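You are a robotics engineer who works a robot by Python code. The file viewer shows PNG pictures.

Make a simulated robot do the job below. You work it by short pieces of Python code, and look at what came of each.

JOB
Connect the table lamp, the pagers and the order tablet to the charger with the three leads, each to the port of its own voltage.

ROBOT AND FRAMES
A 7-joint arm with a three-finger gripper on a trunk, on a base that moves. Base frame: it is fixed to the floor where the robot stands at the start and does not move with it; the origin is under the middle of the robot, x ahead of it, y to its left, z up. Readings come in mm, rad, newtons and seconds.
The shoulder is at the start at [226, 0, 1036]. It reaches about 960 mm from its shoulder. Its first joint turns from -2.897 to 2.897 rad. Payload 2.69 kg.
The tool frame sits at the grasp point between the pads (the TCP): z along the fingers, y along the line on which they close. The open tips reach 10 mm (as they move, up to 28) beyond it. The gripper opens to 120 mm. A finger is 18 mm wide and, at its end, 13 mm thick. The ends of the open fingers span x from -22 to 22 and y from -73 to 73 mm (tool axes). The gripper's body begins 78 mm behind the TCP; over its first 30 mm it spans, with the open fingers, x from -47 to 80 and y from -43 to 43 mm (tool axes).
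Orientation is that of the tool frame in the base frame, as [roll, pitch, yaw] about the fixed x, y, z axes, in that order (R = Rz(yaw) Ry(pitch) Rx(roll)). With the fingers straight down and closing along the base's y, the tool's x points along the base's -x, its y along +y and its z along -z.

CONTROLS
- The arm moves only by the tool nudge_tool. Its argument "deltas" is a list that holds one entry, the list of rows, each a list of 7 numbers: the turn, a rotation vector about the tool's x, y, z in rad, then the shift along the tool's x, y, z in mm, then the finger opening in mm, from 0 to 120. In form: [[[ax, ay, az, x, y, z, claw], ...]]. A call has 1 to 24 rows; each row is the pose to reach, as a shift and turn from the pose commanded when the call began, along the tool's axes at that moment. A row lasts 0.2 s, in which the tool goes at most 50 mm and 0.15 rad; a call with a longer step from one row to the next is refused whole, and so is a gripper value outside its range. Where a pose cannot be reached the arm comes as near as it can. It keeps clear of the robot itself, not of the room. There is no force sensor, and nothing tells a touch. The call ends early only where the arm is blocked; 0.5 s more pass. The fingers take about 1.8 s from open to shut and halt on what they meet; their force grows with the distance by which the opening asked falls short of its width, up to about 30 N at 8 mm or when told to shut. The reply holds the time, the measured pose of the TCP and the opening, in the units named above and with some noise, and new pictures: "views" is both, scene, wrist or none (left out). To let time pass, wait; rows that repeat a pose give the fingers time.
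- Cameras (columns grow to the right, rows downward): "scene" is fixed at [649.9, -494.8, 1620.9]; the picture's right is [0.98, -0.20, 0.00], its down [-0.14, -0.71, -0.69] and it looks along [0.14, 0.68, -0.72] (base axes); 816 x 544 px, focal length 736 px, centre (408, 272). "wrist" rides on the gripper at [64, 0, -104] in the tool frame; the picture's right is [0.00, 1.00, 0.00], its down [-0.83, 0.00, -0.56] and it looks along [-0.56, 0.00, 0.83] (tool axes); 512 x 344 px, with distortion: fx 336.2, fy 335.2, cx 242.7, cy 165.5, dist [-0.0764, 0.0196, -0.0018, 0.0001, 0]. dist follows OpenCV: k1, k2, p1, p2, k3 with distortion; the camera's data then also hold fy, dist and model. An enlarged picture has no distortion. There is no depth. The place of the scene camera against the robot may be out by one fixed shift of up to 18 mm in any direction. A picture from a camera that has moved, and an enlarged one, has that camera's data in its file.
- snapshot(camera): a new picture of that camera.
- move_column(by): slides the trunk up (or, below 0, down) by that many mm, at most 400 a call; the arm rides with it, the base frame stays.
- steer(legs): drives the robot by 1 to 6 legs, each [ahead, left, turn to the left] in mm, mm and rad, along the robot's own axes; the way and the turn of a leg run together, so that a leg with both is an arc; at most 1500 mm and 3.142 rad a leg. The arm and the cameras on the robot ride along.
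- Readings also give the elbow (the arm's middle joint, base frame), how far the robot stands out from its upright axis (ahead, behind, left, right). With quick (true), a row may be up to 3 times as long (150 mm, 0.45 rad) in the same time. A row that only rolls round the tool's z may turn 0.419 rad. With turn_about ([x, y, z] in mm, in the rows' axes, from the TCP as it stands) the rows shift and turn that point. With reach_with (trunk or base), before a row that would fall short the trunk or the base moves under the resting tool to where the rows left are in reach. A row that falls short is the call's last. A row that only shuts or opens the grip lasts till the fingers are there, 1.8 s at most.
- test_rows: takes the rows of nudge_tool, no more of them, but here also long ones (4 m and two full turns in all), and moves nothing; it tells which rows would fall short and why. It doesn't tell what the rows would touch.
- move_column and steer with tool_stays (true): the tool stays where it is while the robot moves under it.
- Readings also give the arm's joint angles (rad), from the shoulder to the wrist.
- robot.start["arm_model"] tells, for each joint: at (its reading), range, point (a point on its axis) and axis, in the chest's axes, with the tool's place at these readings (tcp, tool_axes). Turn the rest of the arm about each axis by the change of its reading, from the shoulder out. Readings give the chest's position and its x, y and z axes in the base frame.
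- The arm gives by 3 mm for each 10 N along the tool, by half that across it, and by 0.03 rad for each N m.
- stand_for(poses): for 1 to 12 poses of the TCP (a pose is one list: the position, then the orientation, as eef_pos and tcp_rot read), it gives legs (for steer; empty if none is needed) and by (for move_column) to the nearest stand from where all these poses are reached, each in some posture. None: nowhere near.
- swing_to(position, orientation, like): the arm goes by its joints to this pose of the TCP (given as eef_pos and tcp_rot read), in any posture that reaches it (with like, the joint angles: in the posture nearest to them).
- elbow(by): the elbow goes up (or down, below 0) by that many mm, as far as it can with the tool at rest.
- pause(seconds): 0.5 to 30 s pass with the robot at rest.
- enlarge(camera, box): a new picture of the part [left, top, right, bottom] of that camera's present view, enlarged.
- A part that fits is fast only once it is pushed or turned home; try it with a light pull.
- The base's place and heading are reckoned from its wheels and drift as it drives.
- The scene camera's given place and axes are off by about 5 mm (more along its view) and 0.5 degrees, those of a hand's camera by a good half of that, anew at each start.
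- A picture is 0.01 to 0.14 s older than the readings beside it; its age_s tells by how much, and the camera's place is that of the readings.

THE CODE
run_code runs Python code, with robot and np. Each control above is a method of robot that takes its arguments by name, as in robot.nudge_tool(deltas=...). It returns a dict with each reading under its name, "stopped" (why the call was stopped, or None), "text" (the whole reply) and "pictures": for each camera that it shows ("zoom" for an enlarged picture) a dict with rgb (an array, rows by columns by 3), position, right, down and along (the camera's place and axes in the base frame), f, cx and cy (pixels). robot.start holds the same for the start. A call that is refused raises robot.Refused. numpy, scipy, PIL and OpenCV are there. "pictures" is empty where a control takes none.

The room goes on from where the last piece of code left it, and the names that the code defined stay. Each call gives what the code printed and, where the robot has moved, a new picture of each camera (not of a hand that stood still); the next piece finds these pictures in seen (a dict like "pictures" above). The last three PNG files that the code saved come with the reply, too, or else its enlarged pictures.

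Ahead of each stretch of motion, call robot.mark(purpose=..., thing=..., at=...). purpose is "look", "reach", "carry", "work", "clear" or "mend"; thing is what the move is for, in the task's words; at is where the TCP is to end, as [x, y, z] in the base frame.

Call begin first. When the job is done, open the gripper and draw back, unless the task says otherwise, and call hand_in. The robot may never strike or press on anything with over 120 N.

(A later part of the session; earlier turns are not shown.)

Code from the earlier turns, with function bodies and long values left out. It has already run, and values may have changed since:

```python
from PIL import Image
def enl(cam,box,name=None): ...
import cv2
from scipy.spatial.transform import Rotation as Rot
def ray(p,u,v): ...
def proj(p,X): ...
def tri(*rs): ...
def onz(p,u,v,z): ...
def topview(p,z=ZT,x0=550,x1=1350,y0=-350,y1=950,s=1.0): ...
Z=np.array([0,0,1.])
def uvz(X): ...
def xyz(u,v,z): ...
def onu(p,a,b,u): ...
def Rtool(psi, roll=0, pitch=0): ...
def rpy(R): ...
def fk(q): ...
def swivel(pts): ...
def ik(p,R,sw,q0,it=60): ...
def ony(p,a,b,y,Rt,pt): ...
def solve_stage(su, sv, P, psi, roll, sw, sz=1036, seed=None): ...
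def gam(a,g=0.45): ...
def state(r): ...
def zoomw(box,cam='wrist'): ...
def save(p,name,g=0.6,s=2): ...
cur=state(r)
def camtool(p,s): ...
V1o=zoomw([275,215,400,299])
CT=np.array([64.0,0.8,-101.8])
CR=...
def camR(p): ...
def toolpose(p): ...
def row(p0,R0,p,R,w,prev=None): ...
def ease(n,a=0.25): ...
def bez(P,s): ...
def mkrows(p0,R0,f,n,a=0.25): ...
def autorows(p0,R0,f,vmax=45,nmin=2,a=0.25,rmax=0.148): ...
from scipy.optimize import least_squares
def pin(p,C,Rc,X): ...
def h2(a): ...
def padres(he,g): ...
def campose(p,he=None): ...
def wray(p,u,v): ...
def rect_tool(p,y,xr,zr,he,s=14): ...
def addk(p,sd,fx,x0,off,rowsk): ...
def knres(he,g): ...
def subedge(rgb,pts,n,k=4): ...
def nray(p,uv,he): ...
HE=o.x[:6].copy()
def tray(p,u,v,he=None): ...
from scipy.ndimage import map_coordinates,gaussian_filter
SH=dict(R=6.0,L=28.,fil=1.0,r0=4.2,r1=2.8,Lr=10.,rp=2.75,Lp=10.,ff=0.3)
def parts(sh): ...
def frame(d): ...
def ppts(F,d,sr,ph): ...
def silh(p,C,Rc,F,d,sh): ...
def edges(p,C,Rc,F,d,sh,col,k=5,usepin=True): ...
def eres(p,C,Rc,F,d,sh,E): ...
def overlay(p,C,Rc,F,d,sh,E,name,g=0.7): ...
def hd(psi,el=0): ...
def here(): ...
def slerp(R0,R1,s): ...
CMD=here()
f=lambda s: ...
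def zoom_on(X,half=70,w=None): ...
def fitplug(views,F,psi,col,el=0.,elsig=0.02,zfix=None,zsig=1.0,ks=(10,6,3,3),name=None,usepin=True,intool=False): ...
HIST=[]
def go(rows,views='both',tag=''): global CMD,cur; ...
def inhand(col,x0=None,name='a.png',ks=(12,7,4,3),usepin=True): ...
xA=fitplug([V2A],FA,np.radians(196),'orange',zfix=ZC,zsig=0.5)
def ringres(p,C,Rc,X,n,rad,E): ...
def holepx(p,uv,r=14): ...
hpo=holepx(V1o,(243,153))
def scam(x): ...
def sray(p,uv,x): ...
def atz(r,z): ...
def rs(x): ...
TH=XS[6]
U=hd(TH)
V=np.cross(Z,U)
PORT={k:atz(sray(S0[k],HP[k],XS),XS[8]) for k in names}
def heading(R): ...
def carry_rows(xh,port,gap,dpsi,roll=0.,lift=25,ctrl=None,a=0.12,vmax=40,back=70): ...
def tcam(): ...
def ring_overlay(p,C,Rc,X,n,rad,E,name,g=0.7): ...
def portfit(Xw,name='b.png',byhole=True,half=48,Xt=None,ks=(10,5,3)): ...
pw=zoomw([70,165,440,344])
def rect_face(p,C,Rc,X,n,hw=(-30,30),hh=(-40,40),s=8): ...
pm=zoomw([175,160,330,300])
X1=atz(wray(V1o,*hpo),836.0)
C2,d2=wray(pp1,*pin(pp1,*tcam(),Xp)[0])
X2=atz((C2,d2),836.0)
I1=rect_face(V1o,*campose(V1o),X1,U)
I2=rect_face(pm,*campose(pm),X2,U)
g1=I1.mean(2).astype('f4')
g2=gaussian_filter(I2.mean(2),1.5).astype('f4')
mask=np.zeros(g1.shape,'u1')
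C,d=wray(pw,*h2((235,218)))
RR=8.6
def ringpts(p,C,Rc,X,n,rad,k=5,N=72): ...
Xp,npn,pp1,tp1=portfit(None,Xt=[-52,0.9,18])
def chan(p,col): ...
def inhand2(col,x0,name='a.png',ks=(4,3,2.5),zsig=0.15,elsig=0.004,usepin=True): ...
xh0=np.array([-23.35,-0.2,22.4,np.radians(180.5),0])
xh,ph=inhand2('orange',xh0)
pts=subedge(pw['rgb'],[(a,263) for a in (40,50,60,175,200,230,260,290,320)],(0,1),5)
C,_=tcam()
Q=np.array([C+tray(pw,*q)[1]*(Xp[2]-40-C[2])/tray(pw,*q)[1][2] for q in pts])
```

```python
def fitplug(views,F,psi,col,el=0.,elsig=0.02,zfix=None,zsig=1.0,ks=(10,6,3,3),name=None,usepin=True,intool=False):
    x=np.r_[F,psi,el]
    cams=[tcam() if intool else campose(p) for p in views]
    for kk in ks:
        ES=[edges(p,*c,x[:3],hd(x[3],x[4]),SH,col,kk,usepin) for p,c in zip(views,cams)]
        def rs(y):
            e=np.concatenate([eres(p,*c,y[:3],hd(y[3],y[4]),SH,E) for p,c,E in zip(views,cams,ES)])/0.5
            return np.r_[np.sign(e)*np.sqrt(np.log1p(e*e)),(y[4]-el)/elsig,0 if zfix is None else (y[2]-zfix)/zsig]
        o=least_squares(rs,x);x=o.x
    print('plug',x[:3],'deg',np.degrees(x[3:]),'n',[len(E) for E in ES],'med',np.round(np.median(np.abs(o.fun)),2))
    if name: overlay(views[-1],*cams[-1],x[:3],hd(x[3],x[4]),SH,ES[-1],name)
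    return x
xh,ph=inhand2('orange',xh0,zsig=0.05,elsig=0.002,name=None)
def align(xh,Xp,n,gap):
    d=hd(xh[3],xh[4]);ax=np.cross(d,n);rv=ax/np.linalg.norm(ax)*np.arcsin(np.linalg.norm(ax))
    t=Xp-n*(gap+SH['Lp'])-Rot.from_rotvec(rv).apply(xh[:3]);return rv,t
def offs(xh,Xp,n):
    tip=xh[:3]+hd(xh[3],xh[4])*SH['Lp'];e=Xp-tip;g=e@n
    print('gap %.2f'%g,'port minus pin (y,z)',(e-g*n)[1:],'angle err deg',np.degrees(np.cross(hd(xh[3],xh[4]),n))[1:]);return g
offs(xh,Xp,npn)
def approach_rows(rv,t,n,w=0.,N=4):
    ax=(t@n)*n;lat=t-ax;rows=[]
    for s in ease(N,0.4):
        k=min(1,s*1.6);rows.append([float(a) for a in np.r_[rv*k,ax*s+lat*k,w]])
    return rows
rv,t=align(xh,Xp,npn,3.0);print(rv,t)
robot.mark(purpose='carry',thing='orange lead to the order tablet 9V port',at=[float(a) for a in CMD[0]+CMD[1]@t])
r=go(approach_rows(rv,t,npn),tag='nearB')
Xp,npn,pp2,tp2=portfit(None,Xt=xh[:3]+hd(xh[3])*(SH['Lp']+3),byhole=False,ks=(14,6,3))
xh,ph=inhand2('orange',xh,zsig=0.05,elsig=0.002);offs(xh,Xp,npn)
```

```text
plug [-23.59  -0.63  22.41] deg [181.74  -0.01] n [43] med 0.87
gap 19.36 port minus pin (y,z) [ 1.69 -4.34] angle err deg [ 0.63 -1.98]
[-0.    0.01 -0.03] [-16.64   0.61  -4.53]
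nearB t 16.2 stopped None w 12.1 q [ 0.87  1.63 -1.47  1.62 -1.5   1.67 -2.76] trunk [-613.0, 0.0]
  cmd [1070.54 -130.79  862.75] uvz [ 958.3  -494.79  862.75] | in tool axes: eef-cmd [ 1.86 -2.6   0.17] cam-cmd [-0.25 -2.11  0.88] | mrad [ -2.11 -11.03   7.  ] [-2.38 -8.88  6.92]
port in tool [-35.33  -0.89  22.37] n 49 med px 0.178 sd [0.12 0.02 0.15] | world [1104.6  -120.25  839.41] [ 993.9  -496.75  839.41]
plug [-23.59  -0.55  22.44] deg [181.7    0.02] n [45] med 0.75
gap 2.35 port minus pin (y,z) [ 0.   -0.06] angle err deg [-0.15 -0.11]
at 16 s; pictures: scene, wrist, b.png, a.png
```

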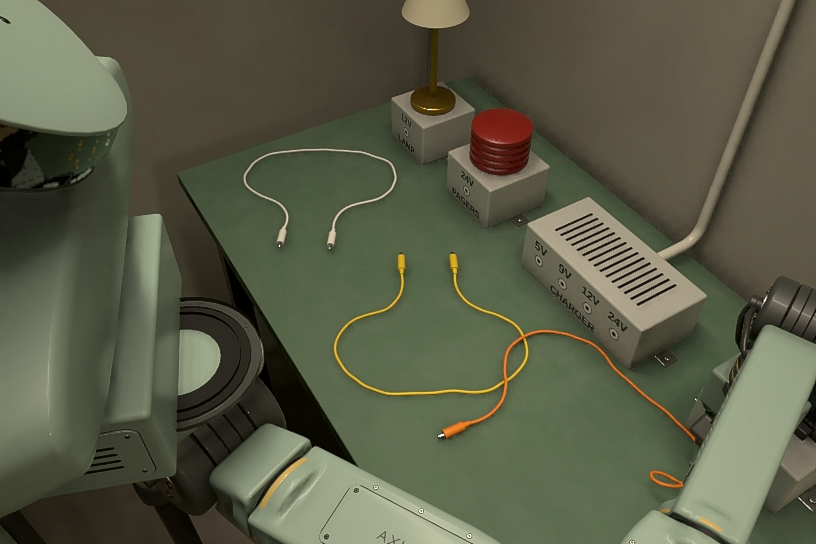

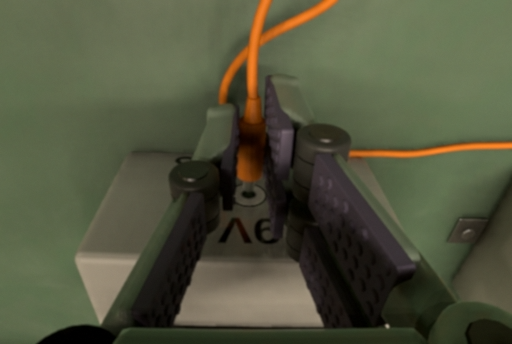

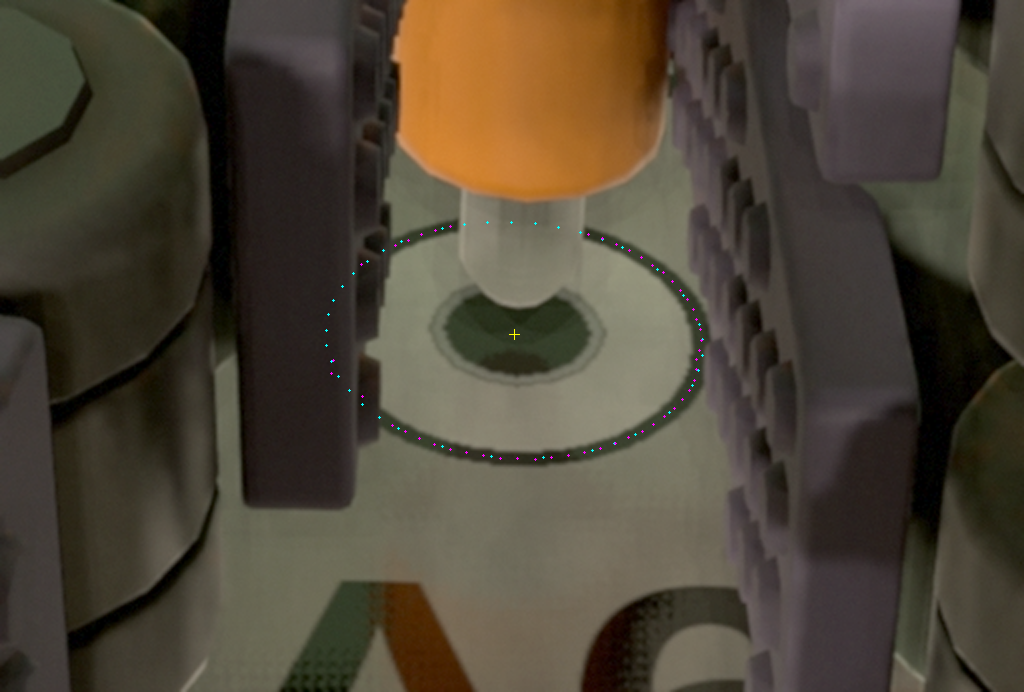

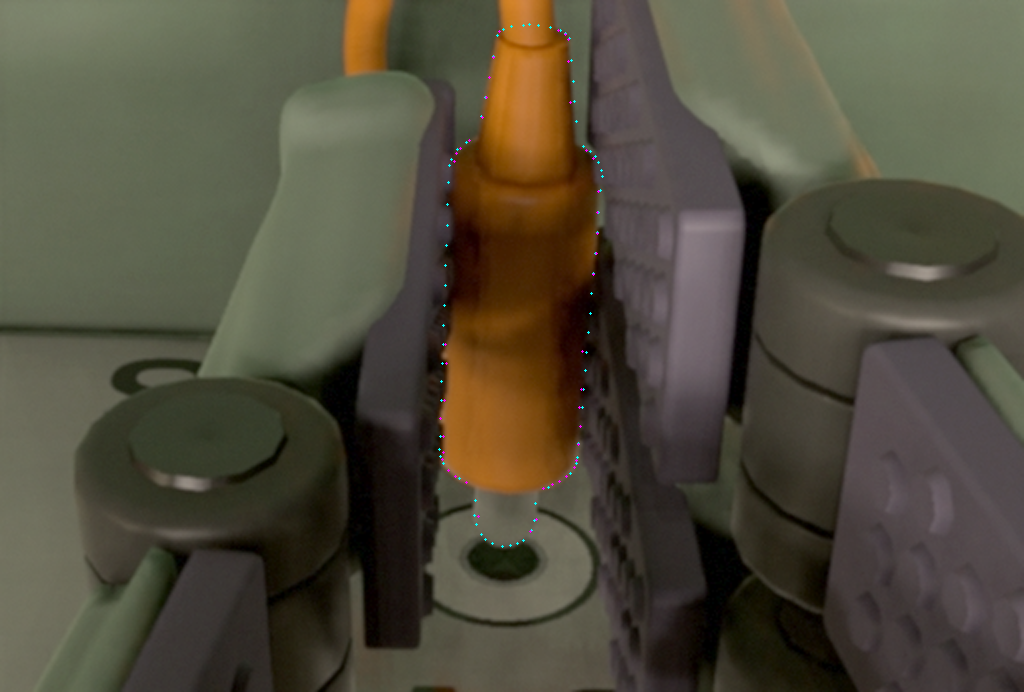

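```python
def push_rows(n,dist,N=5,w=0.,lat=np.zeros(3)):
    return [[0.,0.,0.]+[float(a) for a in n*dist*s+lat*min(1,3*s)]+[w] for s in ease(N,0.3)]
robot.mark(purpose='work',thing='orange plug into the order tablet 9V port',at=[float(a) for a in CMD[0]+CMD[1]@npn*14.5])
r=go(push_rows(npn,14.5),tag='pushB')
Xp,npn,pp3,tp3=portfit(None,Xt=Xp-npn*11.75,byhole=False,ks=(14,6,3))
xh,ph=inhand2('orange',xh,zsig=0.05,elsig=0.002,usepin=False,ks=(8,4,2.5));offs(xh,Xp,npn)
```

```text
pushB t 17.6 stopped None w 12.1 q [ 0.83  1.64 -1.48  1.57 -1.5   1.68 -2.78] trunk [-613.0, 0.0]
  cmd [1084.1  -125.66  862.62] uvz [ 972.8  -494.69  862.62] | in tool axes: eef-cmd [ 4.52 -1.32  1.27] cam-cmd [ 3.43 -3.47 -0.69] | mrad [-4.14 -0.04  6.02] [-2.28  0.87  7.32]
port in tool [-29.26  -0.42  27.77] n 30 med px 0.176 sd [0.18 0.02 0.22] | world [1109.22 -119.7   835.22] [ 998.42 -497.84  835.22]
plug [-23.58  -0.54  22.45] deg [181.68   0.04] n [43] med 0.58
gap -3.79 port minus pin (y,z) [0.29 5.27] angle err deg [-0.73 -0.12]
at 18 s; pictures: scene, wrist, b.png, a.png
```

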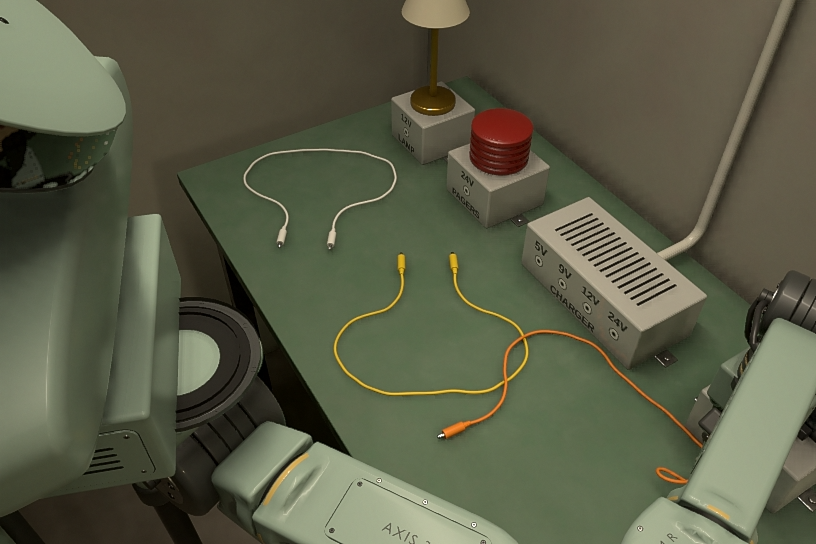

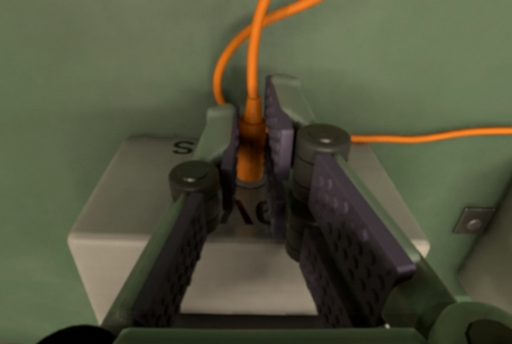

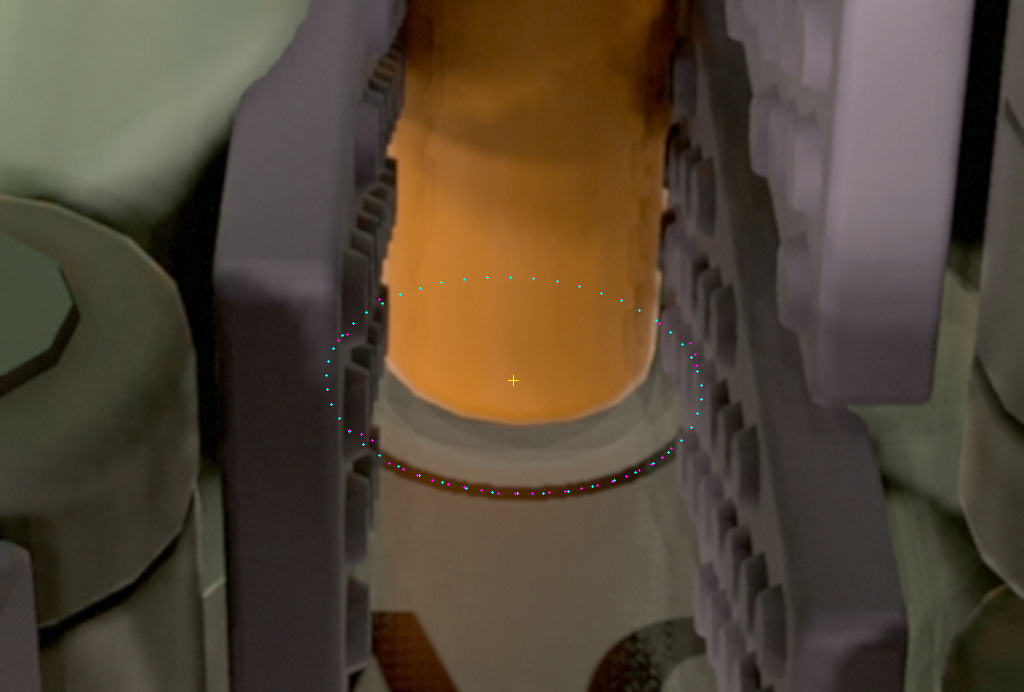

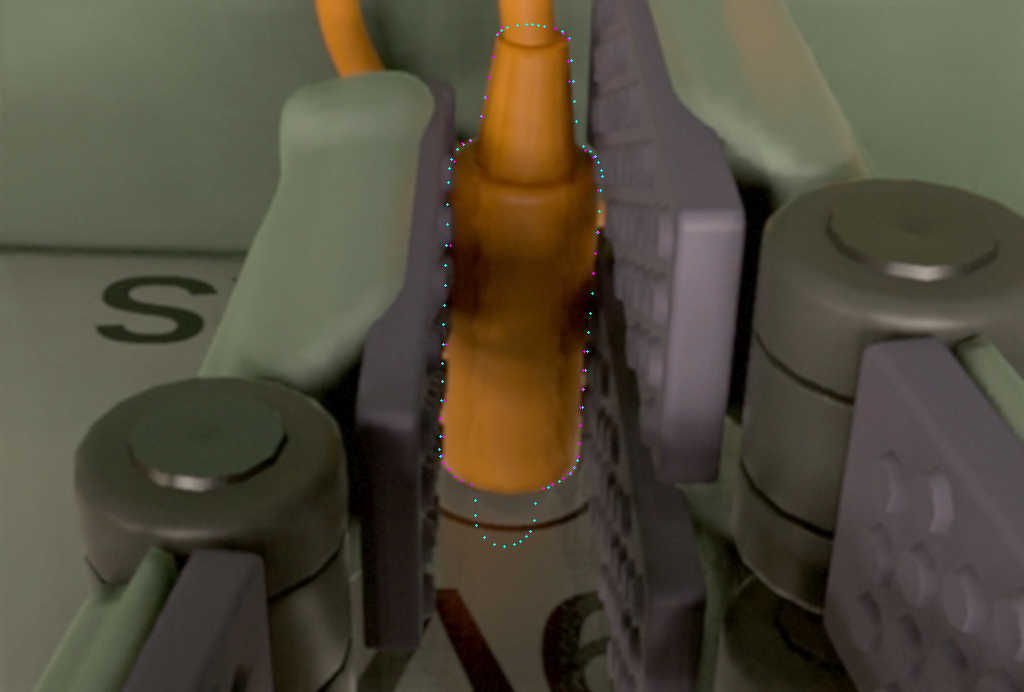

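```python
def seat(xh,name='b.png',g0=0.5):
    w=robot.snapshot(camera='wrist')['pictures']['wrist'];t,R=toolpose(w);d=hd(xh[3],xh[4]);n=R.T@U
    p=zoom_on(t+R@xh[:3],48,w);C,Rc=tcam();g=g0
    _,e1,e2=frame(n)
    for kk in (14,6,3):
        E=[e for e in ringpts(p,C,Rc,xh[:3]+d*g,n,RR,kk,144) if (np.cos(e[0])*e1+np.sin(e[0])*e2)[2]<-0.72]
        oo=least_squares(lambda y:ringres(p,C,Rc,xh[:3]+d*y[0],n,RR,E)/0.3,[g],loss='soft_l1');g=oo.x[0]
    print('shoulder to face %.2f mm'%g,len(E),np.round(0.3*np.median(np.abs(oo.fun)),2))
    ring_overlay(p,C,Rc,xh[:3]+d*g,n,RR,E,name);return g,p
g,_=seat(xh)
```

```text
shoulder to face 1.56 mm 34 0.24
at 18 s; pictures: b.png
```

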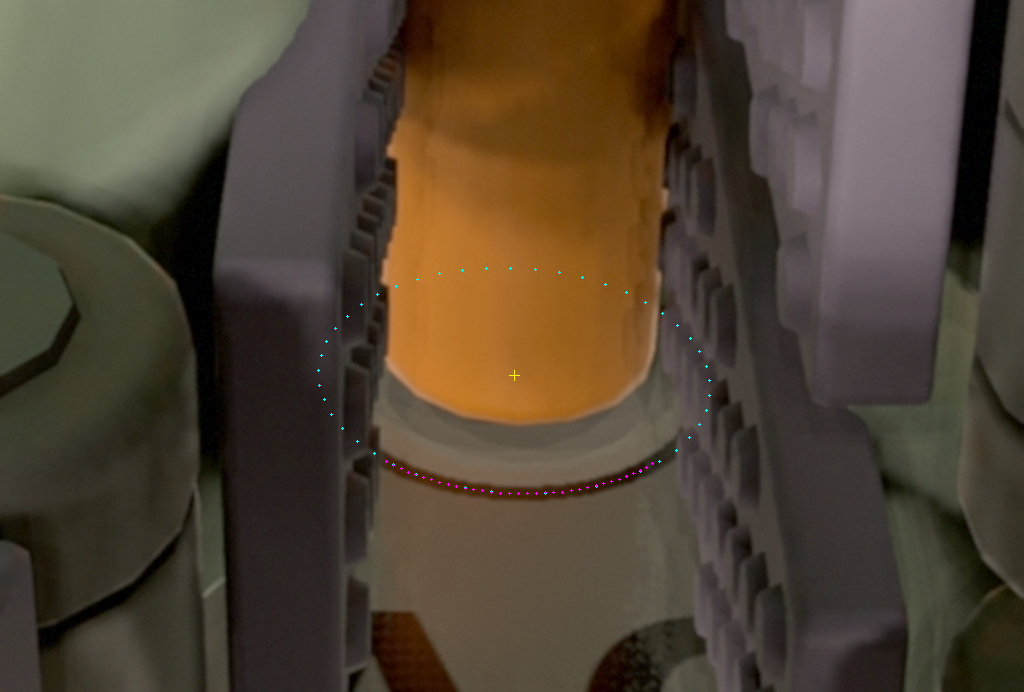

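```python
r=go(push_rows(npn,2.2,N=2),tag='pushB2')
xh,ph=inhand2('orange',xh,zsig=0.05,elsig=0.002,usepin=False,ks=(8,4,2.5))
g,_=seat(xh)
```

```text
pushB2 t 18.3 stopped None w 12.1 q [ 0.83  1.63 -1.48  1.56 -1.5   1.68 -2.78] trunk [-613.0, 0.0]
  cmd [1086.15 -124.88  862.62] uvz [ 975.   -494.68  862.62] | in tool axes: eef-cmd [ 5.25 -2.41  1.18] cam-cmd [ 5.06 -2.45 -1.06] | mrad [-3.13  0.97  5.02] [-3.51  2.59  6.38]
plug [-23.64  -0.51  22.47] deg [181.61   0.06] n [43] med 0.83
shoulder to face -0.27 mm 35 0.29
at 18 s; pictures: scene, wrist, a.png, b.png
```

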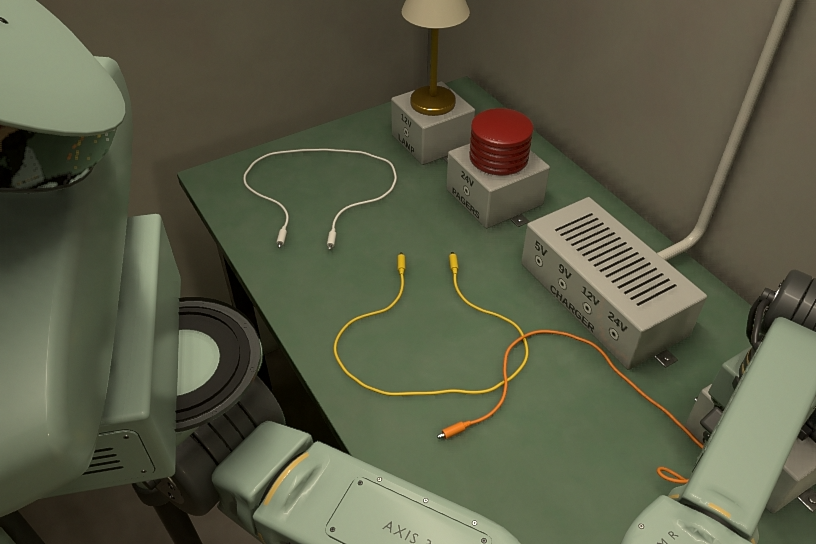

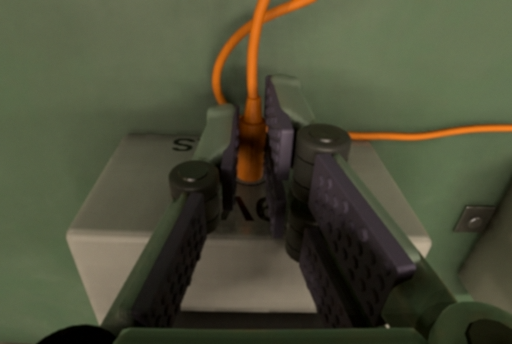

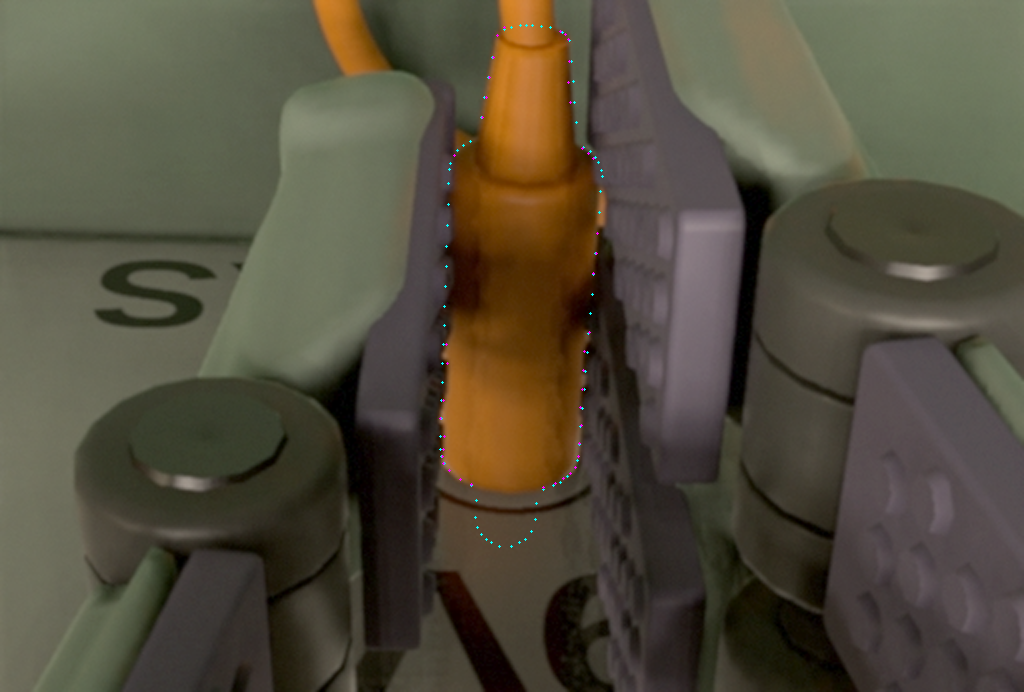

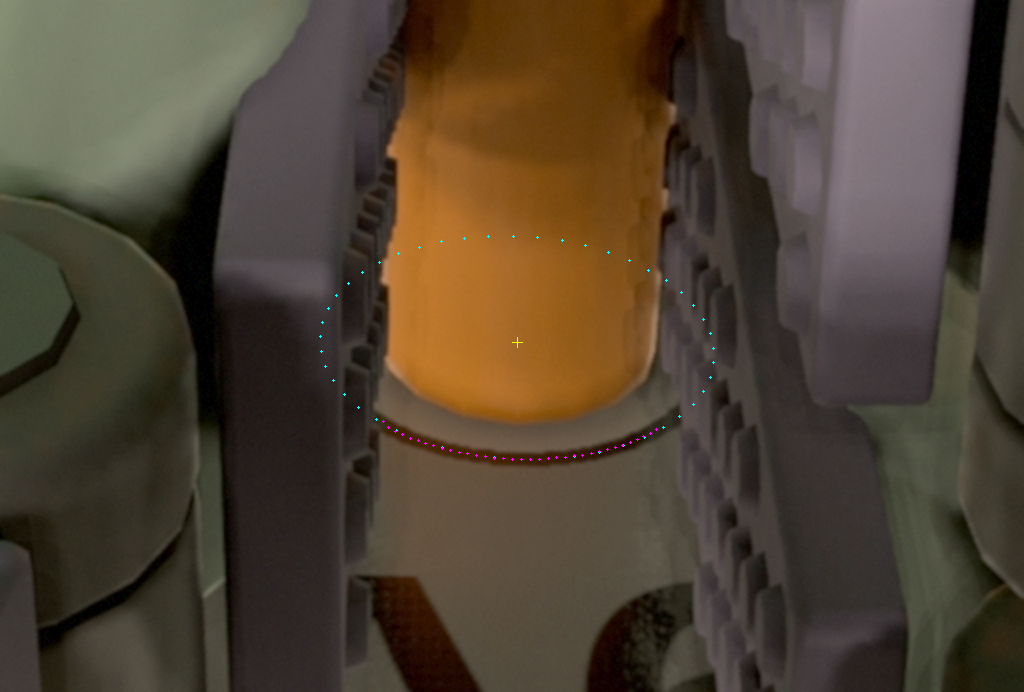

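```python
robot.mark(purpose='work',thing='light pull on the orange plug in the tablet',at=[float(a) for a in CMD[0]-CMD[1]@npn*5.8])
r=go(push_rows(npn,-5.8,N=2),tag='pullB')
xh,ph=inhand2('orange',xh,zsig=0.05,elsig=0.002,usepin=False,ks=(8,4,2.5),name=None)
g,_=seat(xh)
```

```text
pullB t 19.0 stopped None w 12.1 q [ 0.84  1.63 -1.48  1.57 -1.5   1.67 -2.78] trunk [-613.0, 0.0]
  cmd [1080.73 -126.93  862.62] uvz [ 969.2  -494.72  862.62] | in tool axes: eef-cmd [-0.37 -2.49  1.31] cam-cmd [-2.1  -3.07 -0.54] | mrad [-2.11 -6.03  5.01] [-3.69 -8.51  5.68]
plug [-23.63  -0.51  22.48] deg [181.62   0.07] n [43] med 0.66
shoulder to face -0.23 mm 35 0.28
at 19 s; pictures: scene, wrist, b.png
```

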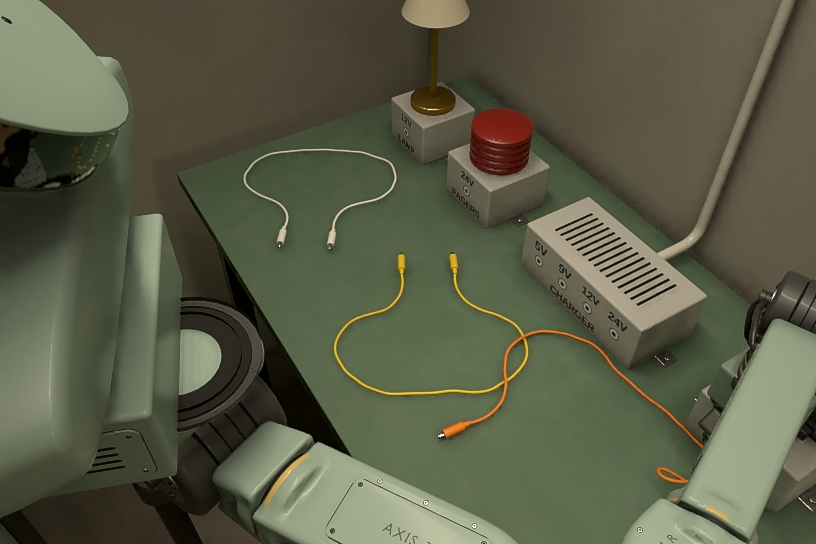

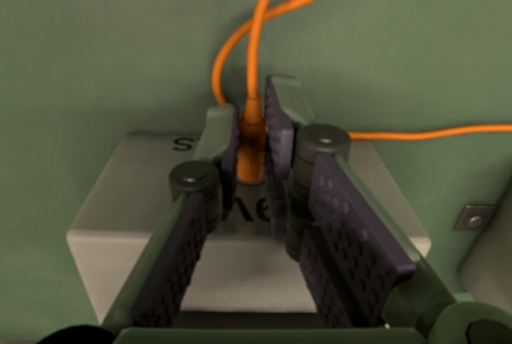

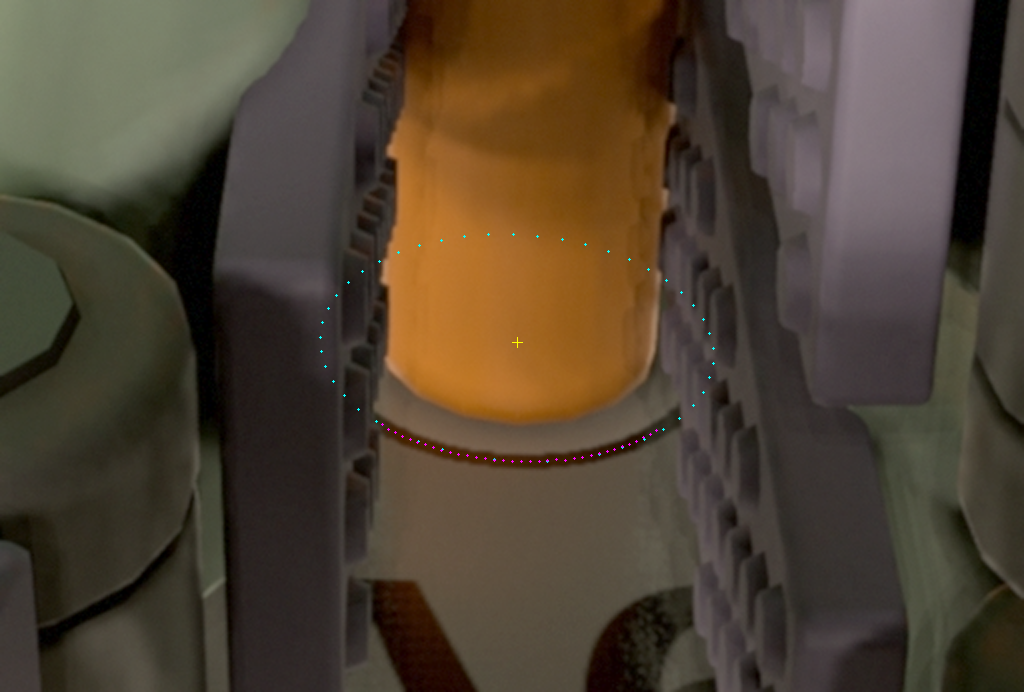

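```python
Ew=np.mean([h[2]@(h[5]+h[6])/2 for h in HIST if h[0] in('closeB','carryB','nearB','pullB')],0)/1000;print(Ew*1000)
CMD=(CMD[0]+np.array([-0.2,-2.7,-0.3]),Rot.from_rotvec(Ew).as_matrix()@CMD[1])
for k in PORT: PORT[k]=PORT[k]+U*(993.9-996.45)+Z*(840.3-836.03)
PORT['ord']=xyz(993.9,-497.4,840.3)
def sm(x): x=np.clip(x,0,1);return x*x*(3-2*x)
def leave_rows(pe,psi1,dpsi,w=30.,up=45,back=35,vmax=38,roll0=0.,top=0,zmax=0.24):
    # open, draw up and back off the plug, then swing over to pe
    p0,R0=CMD;psi0=heading(R0);dp=(psi1-psi0+np.pi-dpsi)%(2*np.pi)-np.pi+dpsi
    away=-R0[:,2]
    Rres=Rtool(psi0,roll0).T@R0
    pa=p0+away*7-U*2;pb=p0+away*20-U*9
    rows=[row(p0,R0,p0,R0,w),row(p0,R0,pa,R0,w),row(p0,R0,pb,Rtool(psi0,roll0),w)]
    c1=pb+away*up*0.8-U*back+Z*top;c2=np.array([pe[0],pe[1],max(pe[2]+25,c1[2])])
    for n in range(5,22):
        t=(np.arange(n)+0.5)/n;v=np.minimum(1,np.minimum(t/0.25+0.45,(1-t)/0.3+0.1));S=np.cumsum(v)/v.sum()
        t2=np.minimum(1,np.minimum(t/0.25+0.05,(1-t)/0.25+0.05));S2=np.cumsum(t2)/t2.sum()
        out=list(rows);prev=np.array(out[-1][:3])
        for s,s2 in zip(S,S2):
            rw=row(p0,R0,bez([pb,c1,c2,pe],s),Rtool(psi0+dp*s2,roll0*(1-s2)),w,prev);prev=np.array(rw[:3]);out.append(rw)
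        A=np.array(out);st=np.linalg.norm(np.diff(A[:,3:6],axis=0),axis=1).max()
        rt=max((Rot.from_rotvec(A[i,:3]).inv()*Rot.from_rotvec(A[i+1,:3])).magnitude() for i in range(len(A)-1))
        if st<=vmax and rt<=(zmax if roll0==0 else 0.148): return out
    print('too long',st,rt);return None
dA=hd(xA[3]);pe=xA[:3]-23.2*dA;pe[2]=862
rows=leave_rows(pe,xA[3],-np.pi,top=10);print(len(rows));t=robot.test_rows(deltas=[rows])['text'];print(t)
robot.mark(purpose='reach',thing='orange lead, second plug',at=[float(a) for a in pe])
try:
    if t.startswith('every'): r=go(rows,tag='hoverA')
except robot.Refused as e: print('refused',e)
```

```text
[ 5.05 -7.65 -6.16]
21
every row is in reach
refused row 7 steps farther than a row can; nothing moved
at 19 s; pictures: scene, wrist
```

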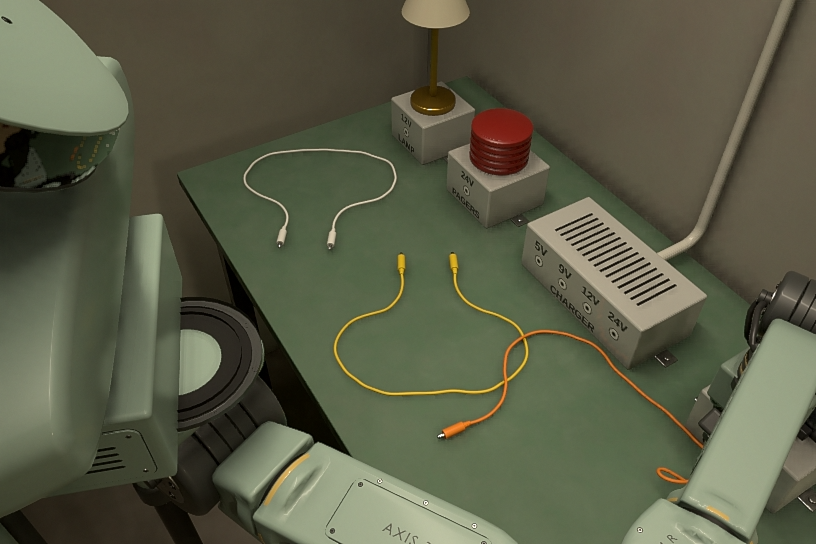

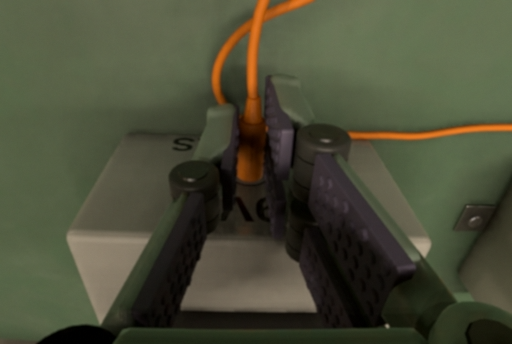

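```python
def clear_rows(w=30.,up=32,back=22):
    p0,R0=CMD;away=-R0[:,2]
    return [row(p0,R0,p0,R0,w)]+[row(p0,R0,p0+away*up*a-U*back*b,R0,w) for a,b in ((0.25,0.1),(0.65,0.5),(1,1))]
def travel_rows(pe,psi1,dpsi,w=30.,roll0=0.,zmid=None,vmax=42,back=40,a=0.12):
    p0,R0=CMD;psi0=heading(R0);dp=(psi1-psi0+np.pi-dpsi)%(2*np.pi)-np.pi+dpsi
    Rres=Rtool(psi0,roll0).T@R0
    zmid=max(p0[2],pe[2])+15 if zmid is None else zmid
    c1=p0-U*back;c1[2]=zmid;c2=np.array([pe[0],pe[1],zmid])
    f=lambda s:(bez([p0,c1,c2,pe],s),Rtool(psi0+dp*s,roll0*(1-s))@slerp(Rres,np.eye(3),s),w)
    return autorows(p0,R0,f,vmax=vmax,a=a)
def endof(rows): return [float(a) for a in CMD[0]+CMD[1]@np.array(rows[-1][3:6])]
rows=clear_rows()
robot.mark(purpose='clear',thing='orange plug in the order tablet',at=endof(rows))
r=go(rows,tag='clearB')
wc=r['pictures']['wrist'];save(zoom_on(PORT['ord']-U*12,70),'b.png',.7)
rows=travel_rows(pe,xA[3],-np.pi,a=0.09);print(len(rows));t=robot.test_rows(deltas=[rows])['text'];print(t)
if t.startswith('every'):
    robot.mark(purpose='reach',thing='orange lead, second plug',at=endof(rows))
    r=go(rows,tag='hoverA')
    VA=zoom_on(xA[:3]-14*dA,75);xA2=fitplug([VA],xA[:3],xA[3],'orange',ks=(20,12,6,3,3),name='a.png')
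```

```text
clearB t 20.7 stopped None w 30.4 q [ 0.89  1.67 -1.43  1.64 -1.45  1.71 -2.75] trunk [-613.0, 0.0]
  cmd [1059.99 -137.33  894.32] uvz [ 946.14 -497.26  894.32] | in tool axes: eef-cmd [1.34 0.13 0.52] cam-cmd [ 0.41 -0.91  0.13] | mrad [-0.27  2.98 -1.13] [0.16 1.31 0.  ]
24
every row is in reach
hoverA t 25.9 stopped None w 30.4 q [ 0.94  1.9  -1.45  2.49 -1.28  1.39  1.25] trunk [-613.0, 0.0]
  cmd [800.08  -6.04 862.  ] uvz [ 748.07 -283.8   862.  ] | in tool axes: eef-cmd [ 0.56 -0.4  -2.2 ] cam-cmd [ 1.52 -2.4  -3.74] | mrad [-2.6  -1.99 -4.6 ] [-3.32 -2.22 -2.98]
plug [778.6  -10.49 807.43] deg [196.17   0.27] n [78] med 0.43
at 26 s; pictures: scene, wrist, b.png, a.png
```

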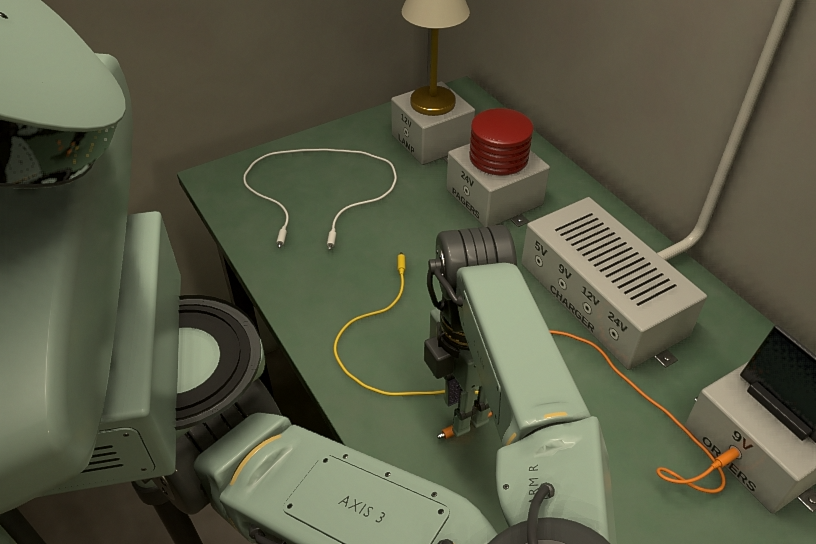

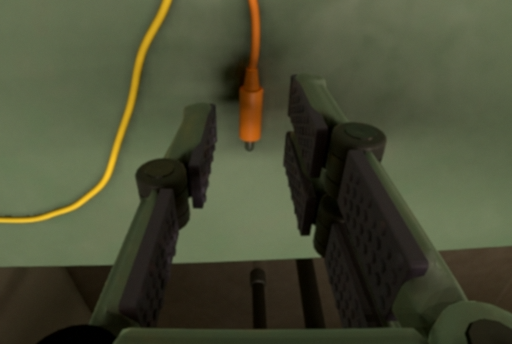

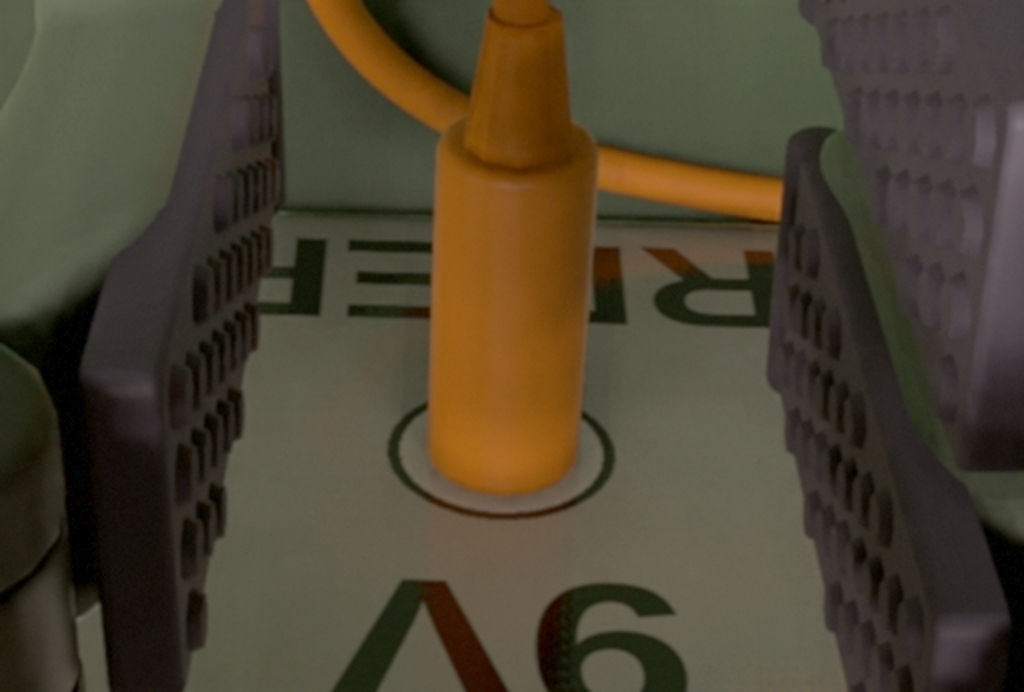

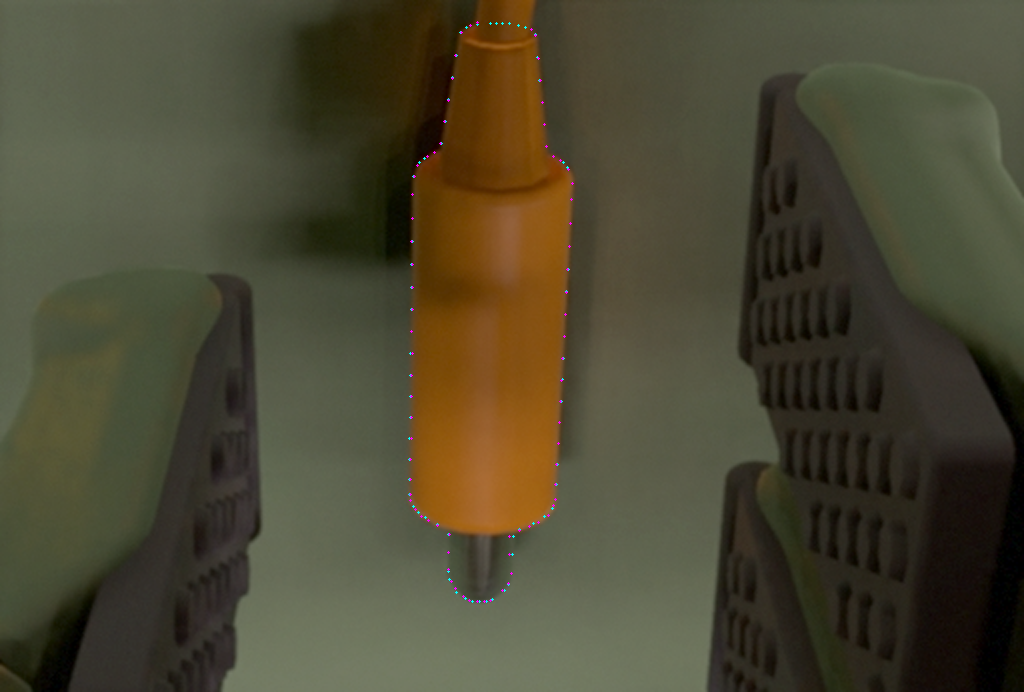

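```python
def descend(xw,view,w=25.,zt=22.6,xt=-23.1,dyaw=0.):
    t,R=toolpose(view)
    Rm=Rot.from_matrix([R,cur['R']]).mean().as_matrix()
    Ft=R.T@(xw[:3]-t);dt=R.T@hd(xw[3]);print('plug in tool',Ft)
    dw=Rm@dt;Rg=Rtool(np.arctan2(dw[1],dw[0])+dyaw);Rrel=Rm.T@Rg
    tt=Ft-Rrel@np.array([xt,0,zt]);rv=Rot.from_matrix(Rrel).as_rotvec()
    zz=Rm.T@(-Z);N=max(4,int(np.ceil(np.linalg.norm(rv)/0.06)))
    return approach_rows(rv,tt,zz,w=w,N=N)
rows=descend(xA2,VA);print(rows[-1])
robot.mark(purpose='reach',thing='orange lead, second plug',at=endof(rows))
r=go(rows,tag='downA')
xo,_=inhand('orange',np.array([-23.1,0,22.6,np.pi,0]),ks=(14,8,4,3))
```

```text
plug in tool [-23.24   0.29  58.36]
[0.002965595996278366, 0.002097548512118764, 0.0091530333867032, -0.19370492560474514, 0.5699288854345808, 35.71581515399604, 25.0]
downA t 27.1 stopped None w 24.3 q [ 0.93  1.86 -1.57  2.51 -1.4   1.33  1.28] trunk [-613.0, 0.0]
  cmd [800.05  -6.64 826.28] uvz [ 747.84 -284.36  826.28] | in tool axes: eef-cmd [ 0.34 -0.99 -1.51] cam-cmd [ 0.65 -2.47 -1.77] | mrad [ 0.62 -2.09 -2.74] [ 0.46 -1.48 -4.39]
plug [-22.11   0.52  23.08] deg [180.03  -0.55] n [76] med 0.58
at 27 s; pictures: scene, wrist, a.png
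```

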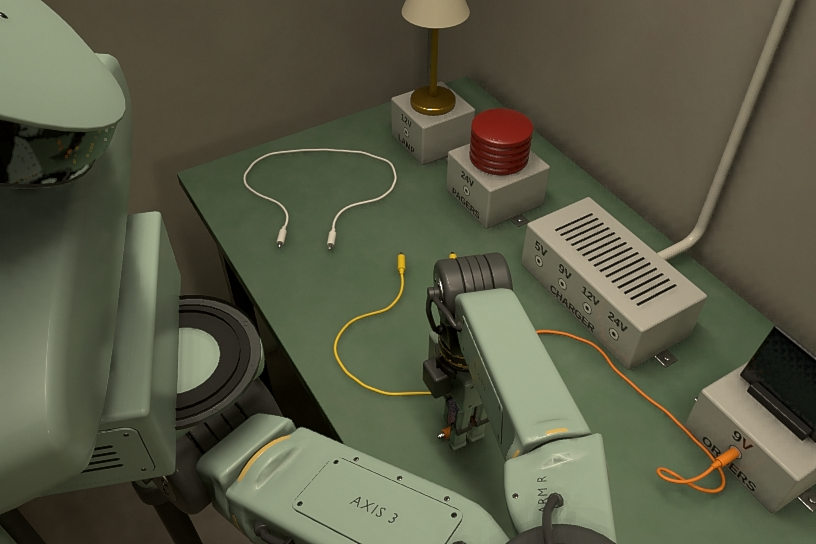

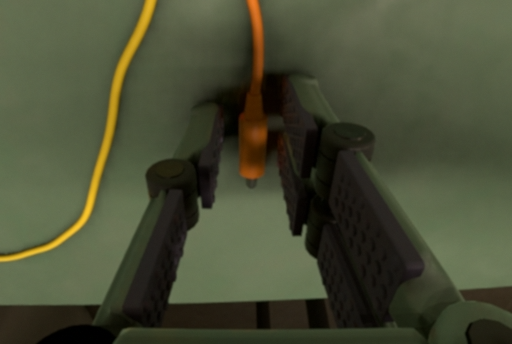

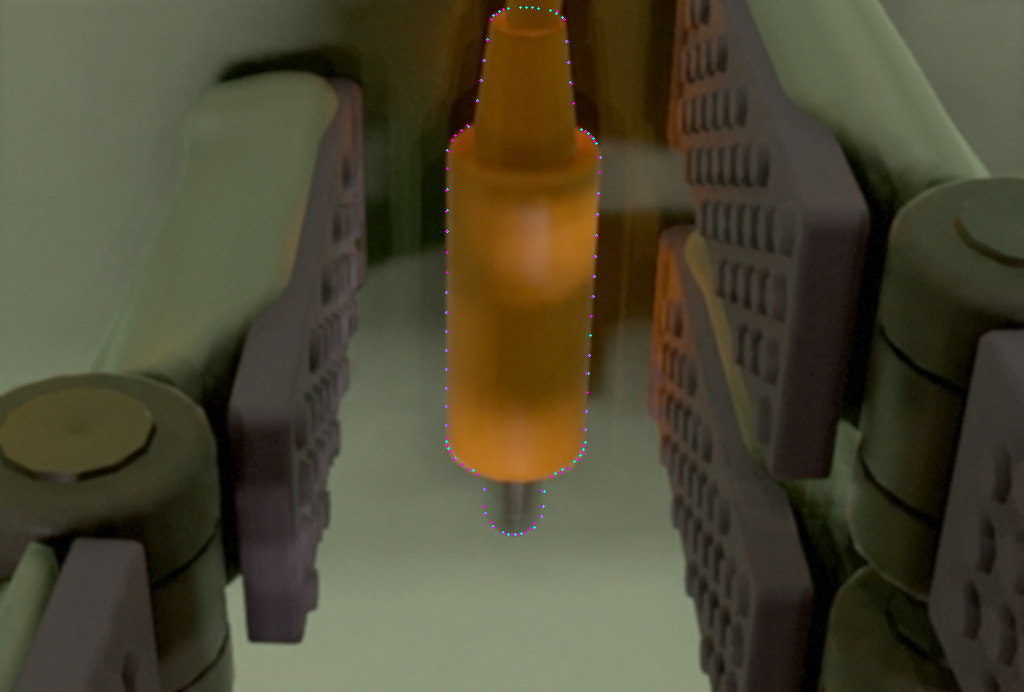

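```python
def close_rows(xo,xt=-23.5,zt=22.9):
    dx=xo[0]-xt;dz=min(max(xo[2]-zt,0),1.5)
    if abs(dx)<0.45 and dz<0.4: return [[0,0,0,0,0,0,0]]
    return [[0,0,0,float(dx),float(xo[1]),float(dz),20.],[0,0,0,float(dx),float(xo[1]),float(dz),0.]]
rows=close_rows(xo);print(rows)
robot.mark(purpose='reach',thing='orange lead, second plug',at=endof(rows))
r=go(rows,tag='closeA')
xh,_=inhand('orange',np.array([-23.4,0,22.6,np.pi,0]),ks=(12,7,4,3),name=None)
xh0=np.array([xh[0],xh[1],22.6,xh[3],0]);xh,_=inhand2('orange',xh0,zsig=0.1,elsig=0.003)
```

```text
[[0, 0, 0, 1.3944049642721765, 0.5170024011533852, 0.17628874957159724, 20.0], [0, 0, 0, 1.3944049642721765, 0.5170024011533852, 0.17628874957159724, 0.0]]
closeA t 28.2 stopped None w 11.8 q [ 0.93  1.86 -1.57  2.51 -1.4   1.33  1.28] trunk [-613.0, 0.0]
  cmd [801.53  -6.75 826.11] uvz [ 749.19 -284.98  826.11] | in tool axes: eef-cmd [ 0.01 -0.16 -0.39] cam-cmd [-0.89 -1.5  -2.47] | mrad [ 0.62 -2.1  -5.74] [ 1.16 -1.71 -4.98]
plug [-24.02  -0.06  22.88] deg [180.26  -1.04] n [68] med 0.68
plug [-23.71  -0.11  22.54] deg [180.25  -0.15] n [64] med 0.83
at 28 s; pictures: scene, wrist, a.png
```

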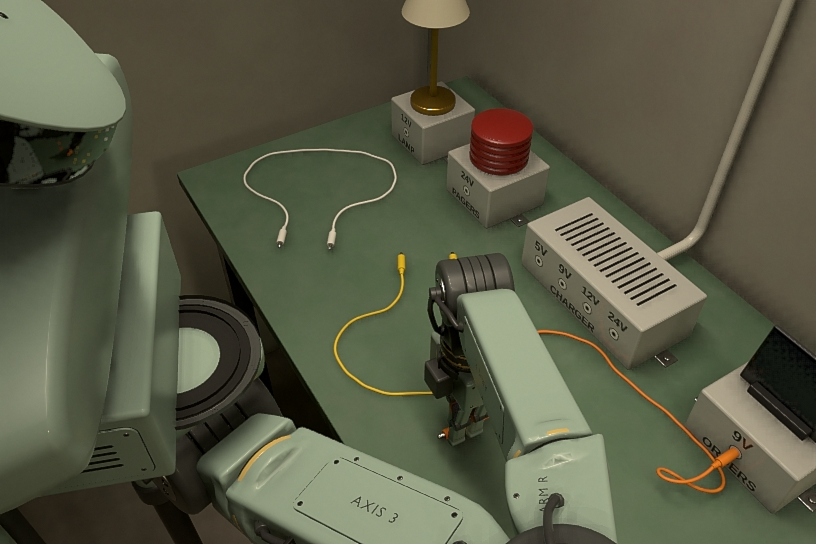

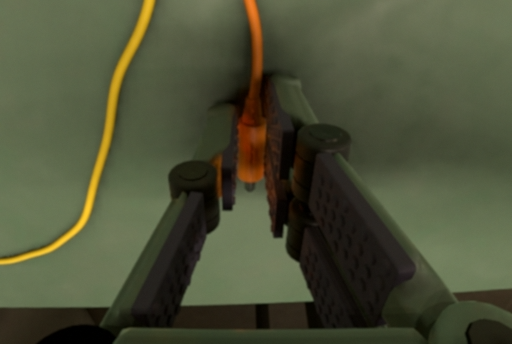

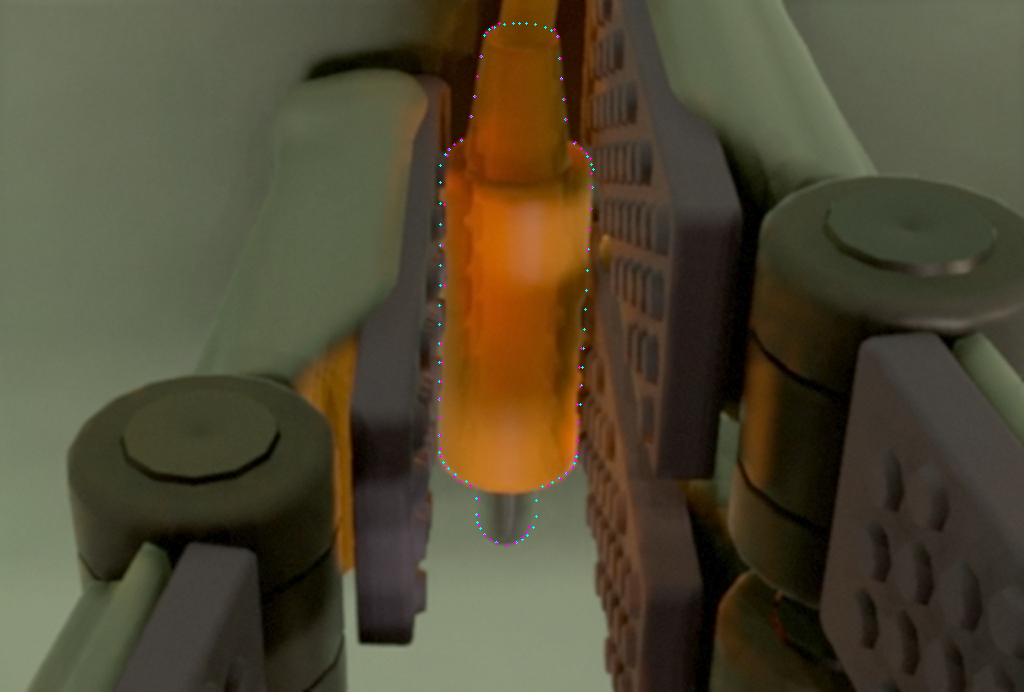

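```python
def carry_rows(xh,port,gap,dpsi,roll=0.,lift=25,a=0.12,vmax=40,back=70,side=0):
    p0,R0=CMD;psi0=heading(R0)
    Rf=Rot.from_euler('z',-np.radians(1.0)).as_matrix()   # the plug settles about 1 degree askew between the pads
    Re=Rtool(TH,roll)@Rf
    pe=port-U*(gap+SH['Lp'])-Re@xh[:3]
    c1=p0+Z*(pe[2]-p0[2]+lift+15);c2=pe-U*back+Z*lift*0.6+V*side
    dp=(TH-psi0+np.pi-dpsi)%(2*np.pi)-np.pi+dpsi
    Rres=Rtool(psi0).T@R0
    def f(s):
        sr=sm((s-0.12)/0.85)
        return bez([p0,c1,c2,pe],s),Rtool(psi0+dp*s,roll*sr)@slerp(Rres,Rf,s),0.
    return autorows(p0,R0,f,vmax=vmax,a=a),pe
rows,pe=carry_rows(xh,PORT['9'],13,np.pi,a=0.08,back=110,side=10);print(len(rows),uvz(pe))
t=robot.test_rows(deltas=[rows[:24]])['text'];print(t)
if len(rows)<=24 and t.startswith('every'):
    robot.mark(purpose='carry',thing='orange lead to the charger 9V port',at=endof(rows))
    r=go(rows,tag='carryA')
    Xp,npn,pp1,tp1=portfit(PORT['9'])
    xh,ph=inhand2('orange',xh,zsig=0.05,elsig=0.002,ks=(6,4,2.5));offs(xh,Xp,npn)
```

```text
24 [ 947.79 -176.71  862.84]
every row is in reach
carryA t 33.5 stopped None w 11.8 q [ 0.33  1.65 -1.47  1.78 -1.46  1.65 -2.05] trunk [-613.0, 0.0]
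  cmd [950.1  163.8  862.84] uvz [ 947.79 -176.71  862.84] | in tool axes: eef-cmd [-0.58  0.96 -1.06] cam-cmd [-1.35  0.64 -2.12] | mrad [ 0.6   6.   -1.09] [ 0.31  6.79 -1.98]
port in tool [-44.98  -4.37  24.91] n 53 med px 0.142 sd [0.1  0.01 0.11] | world [994.43 177.2  839.76] [ 994.01 -179.55  839.76]
plug [-23.92  -0.48  22.55] deg [181.36  -0.16] n [45] med 0.68
gap 11.72 port minus pin (y,z) [-3.44  2.47] angle err deg [-0.23 -0.25]
at 33 s; pictures: scene, wrist, b.png, a.png
```

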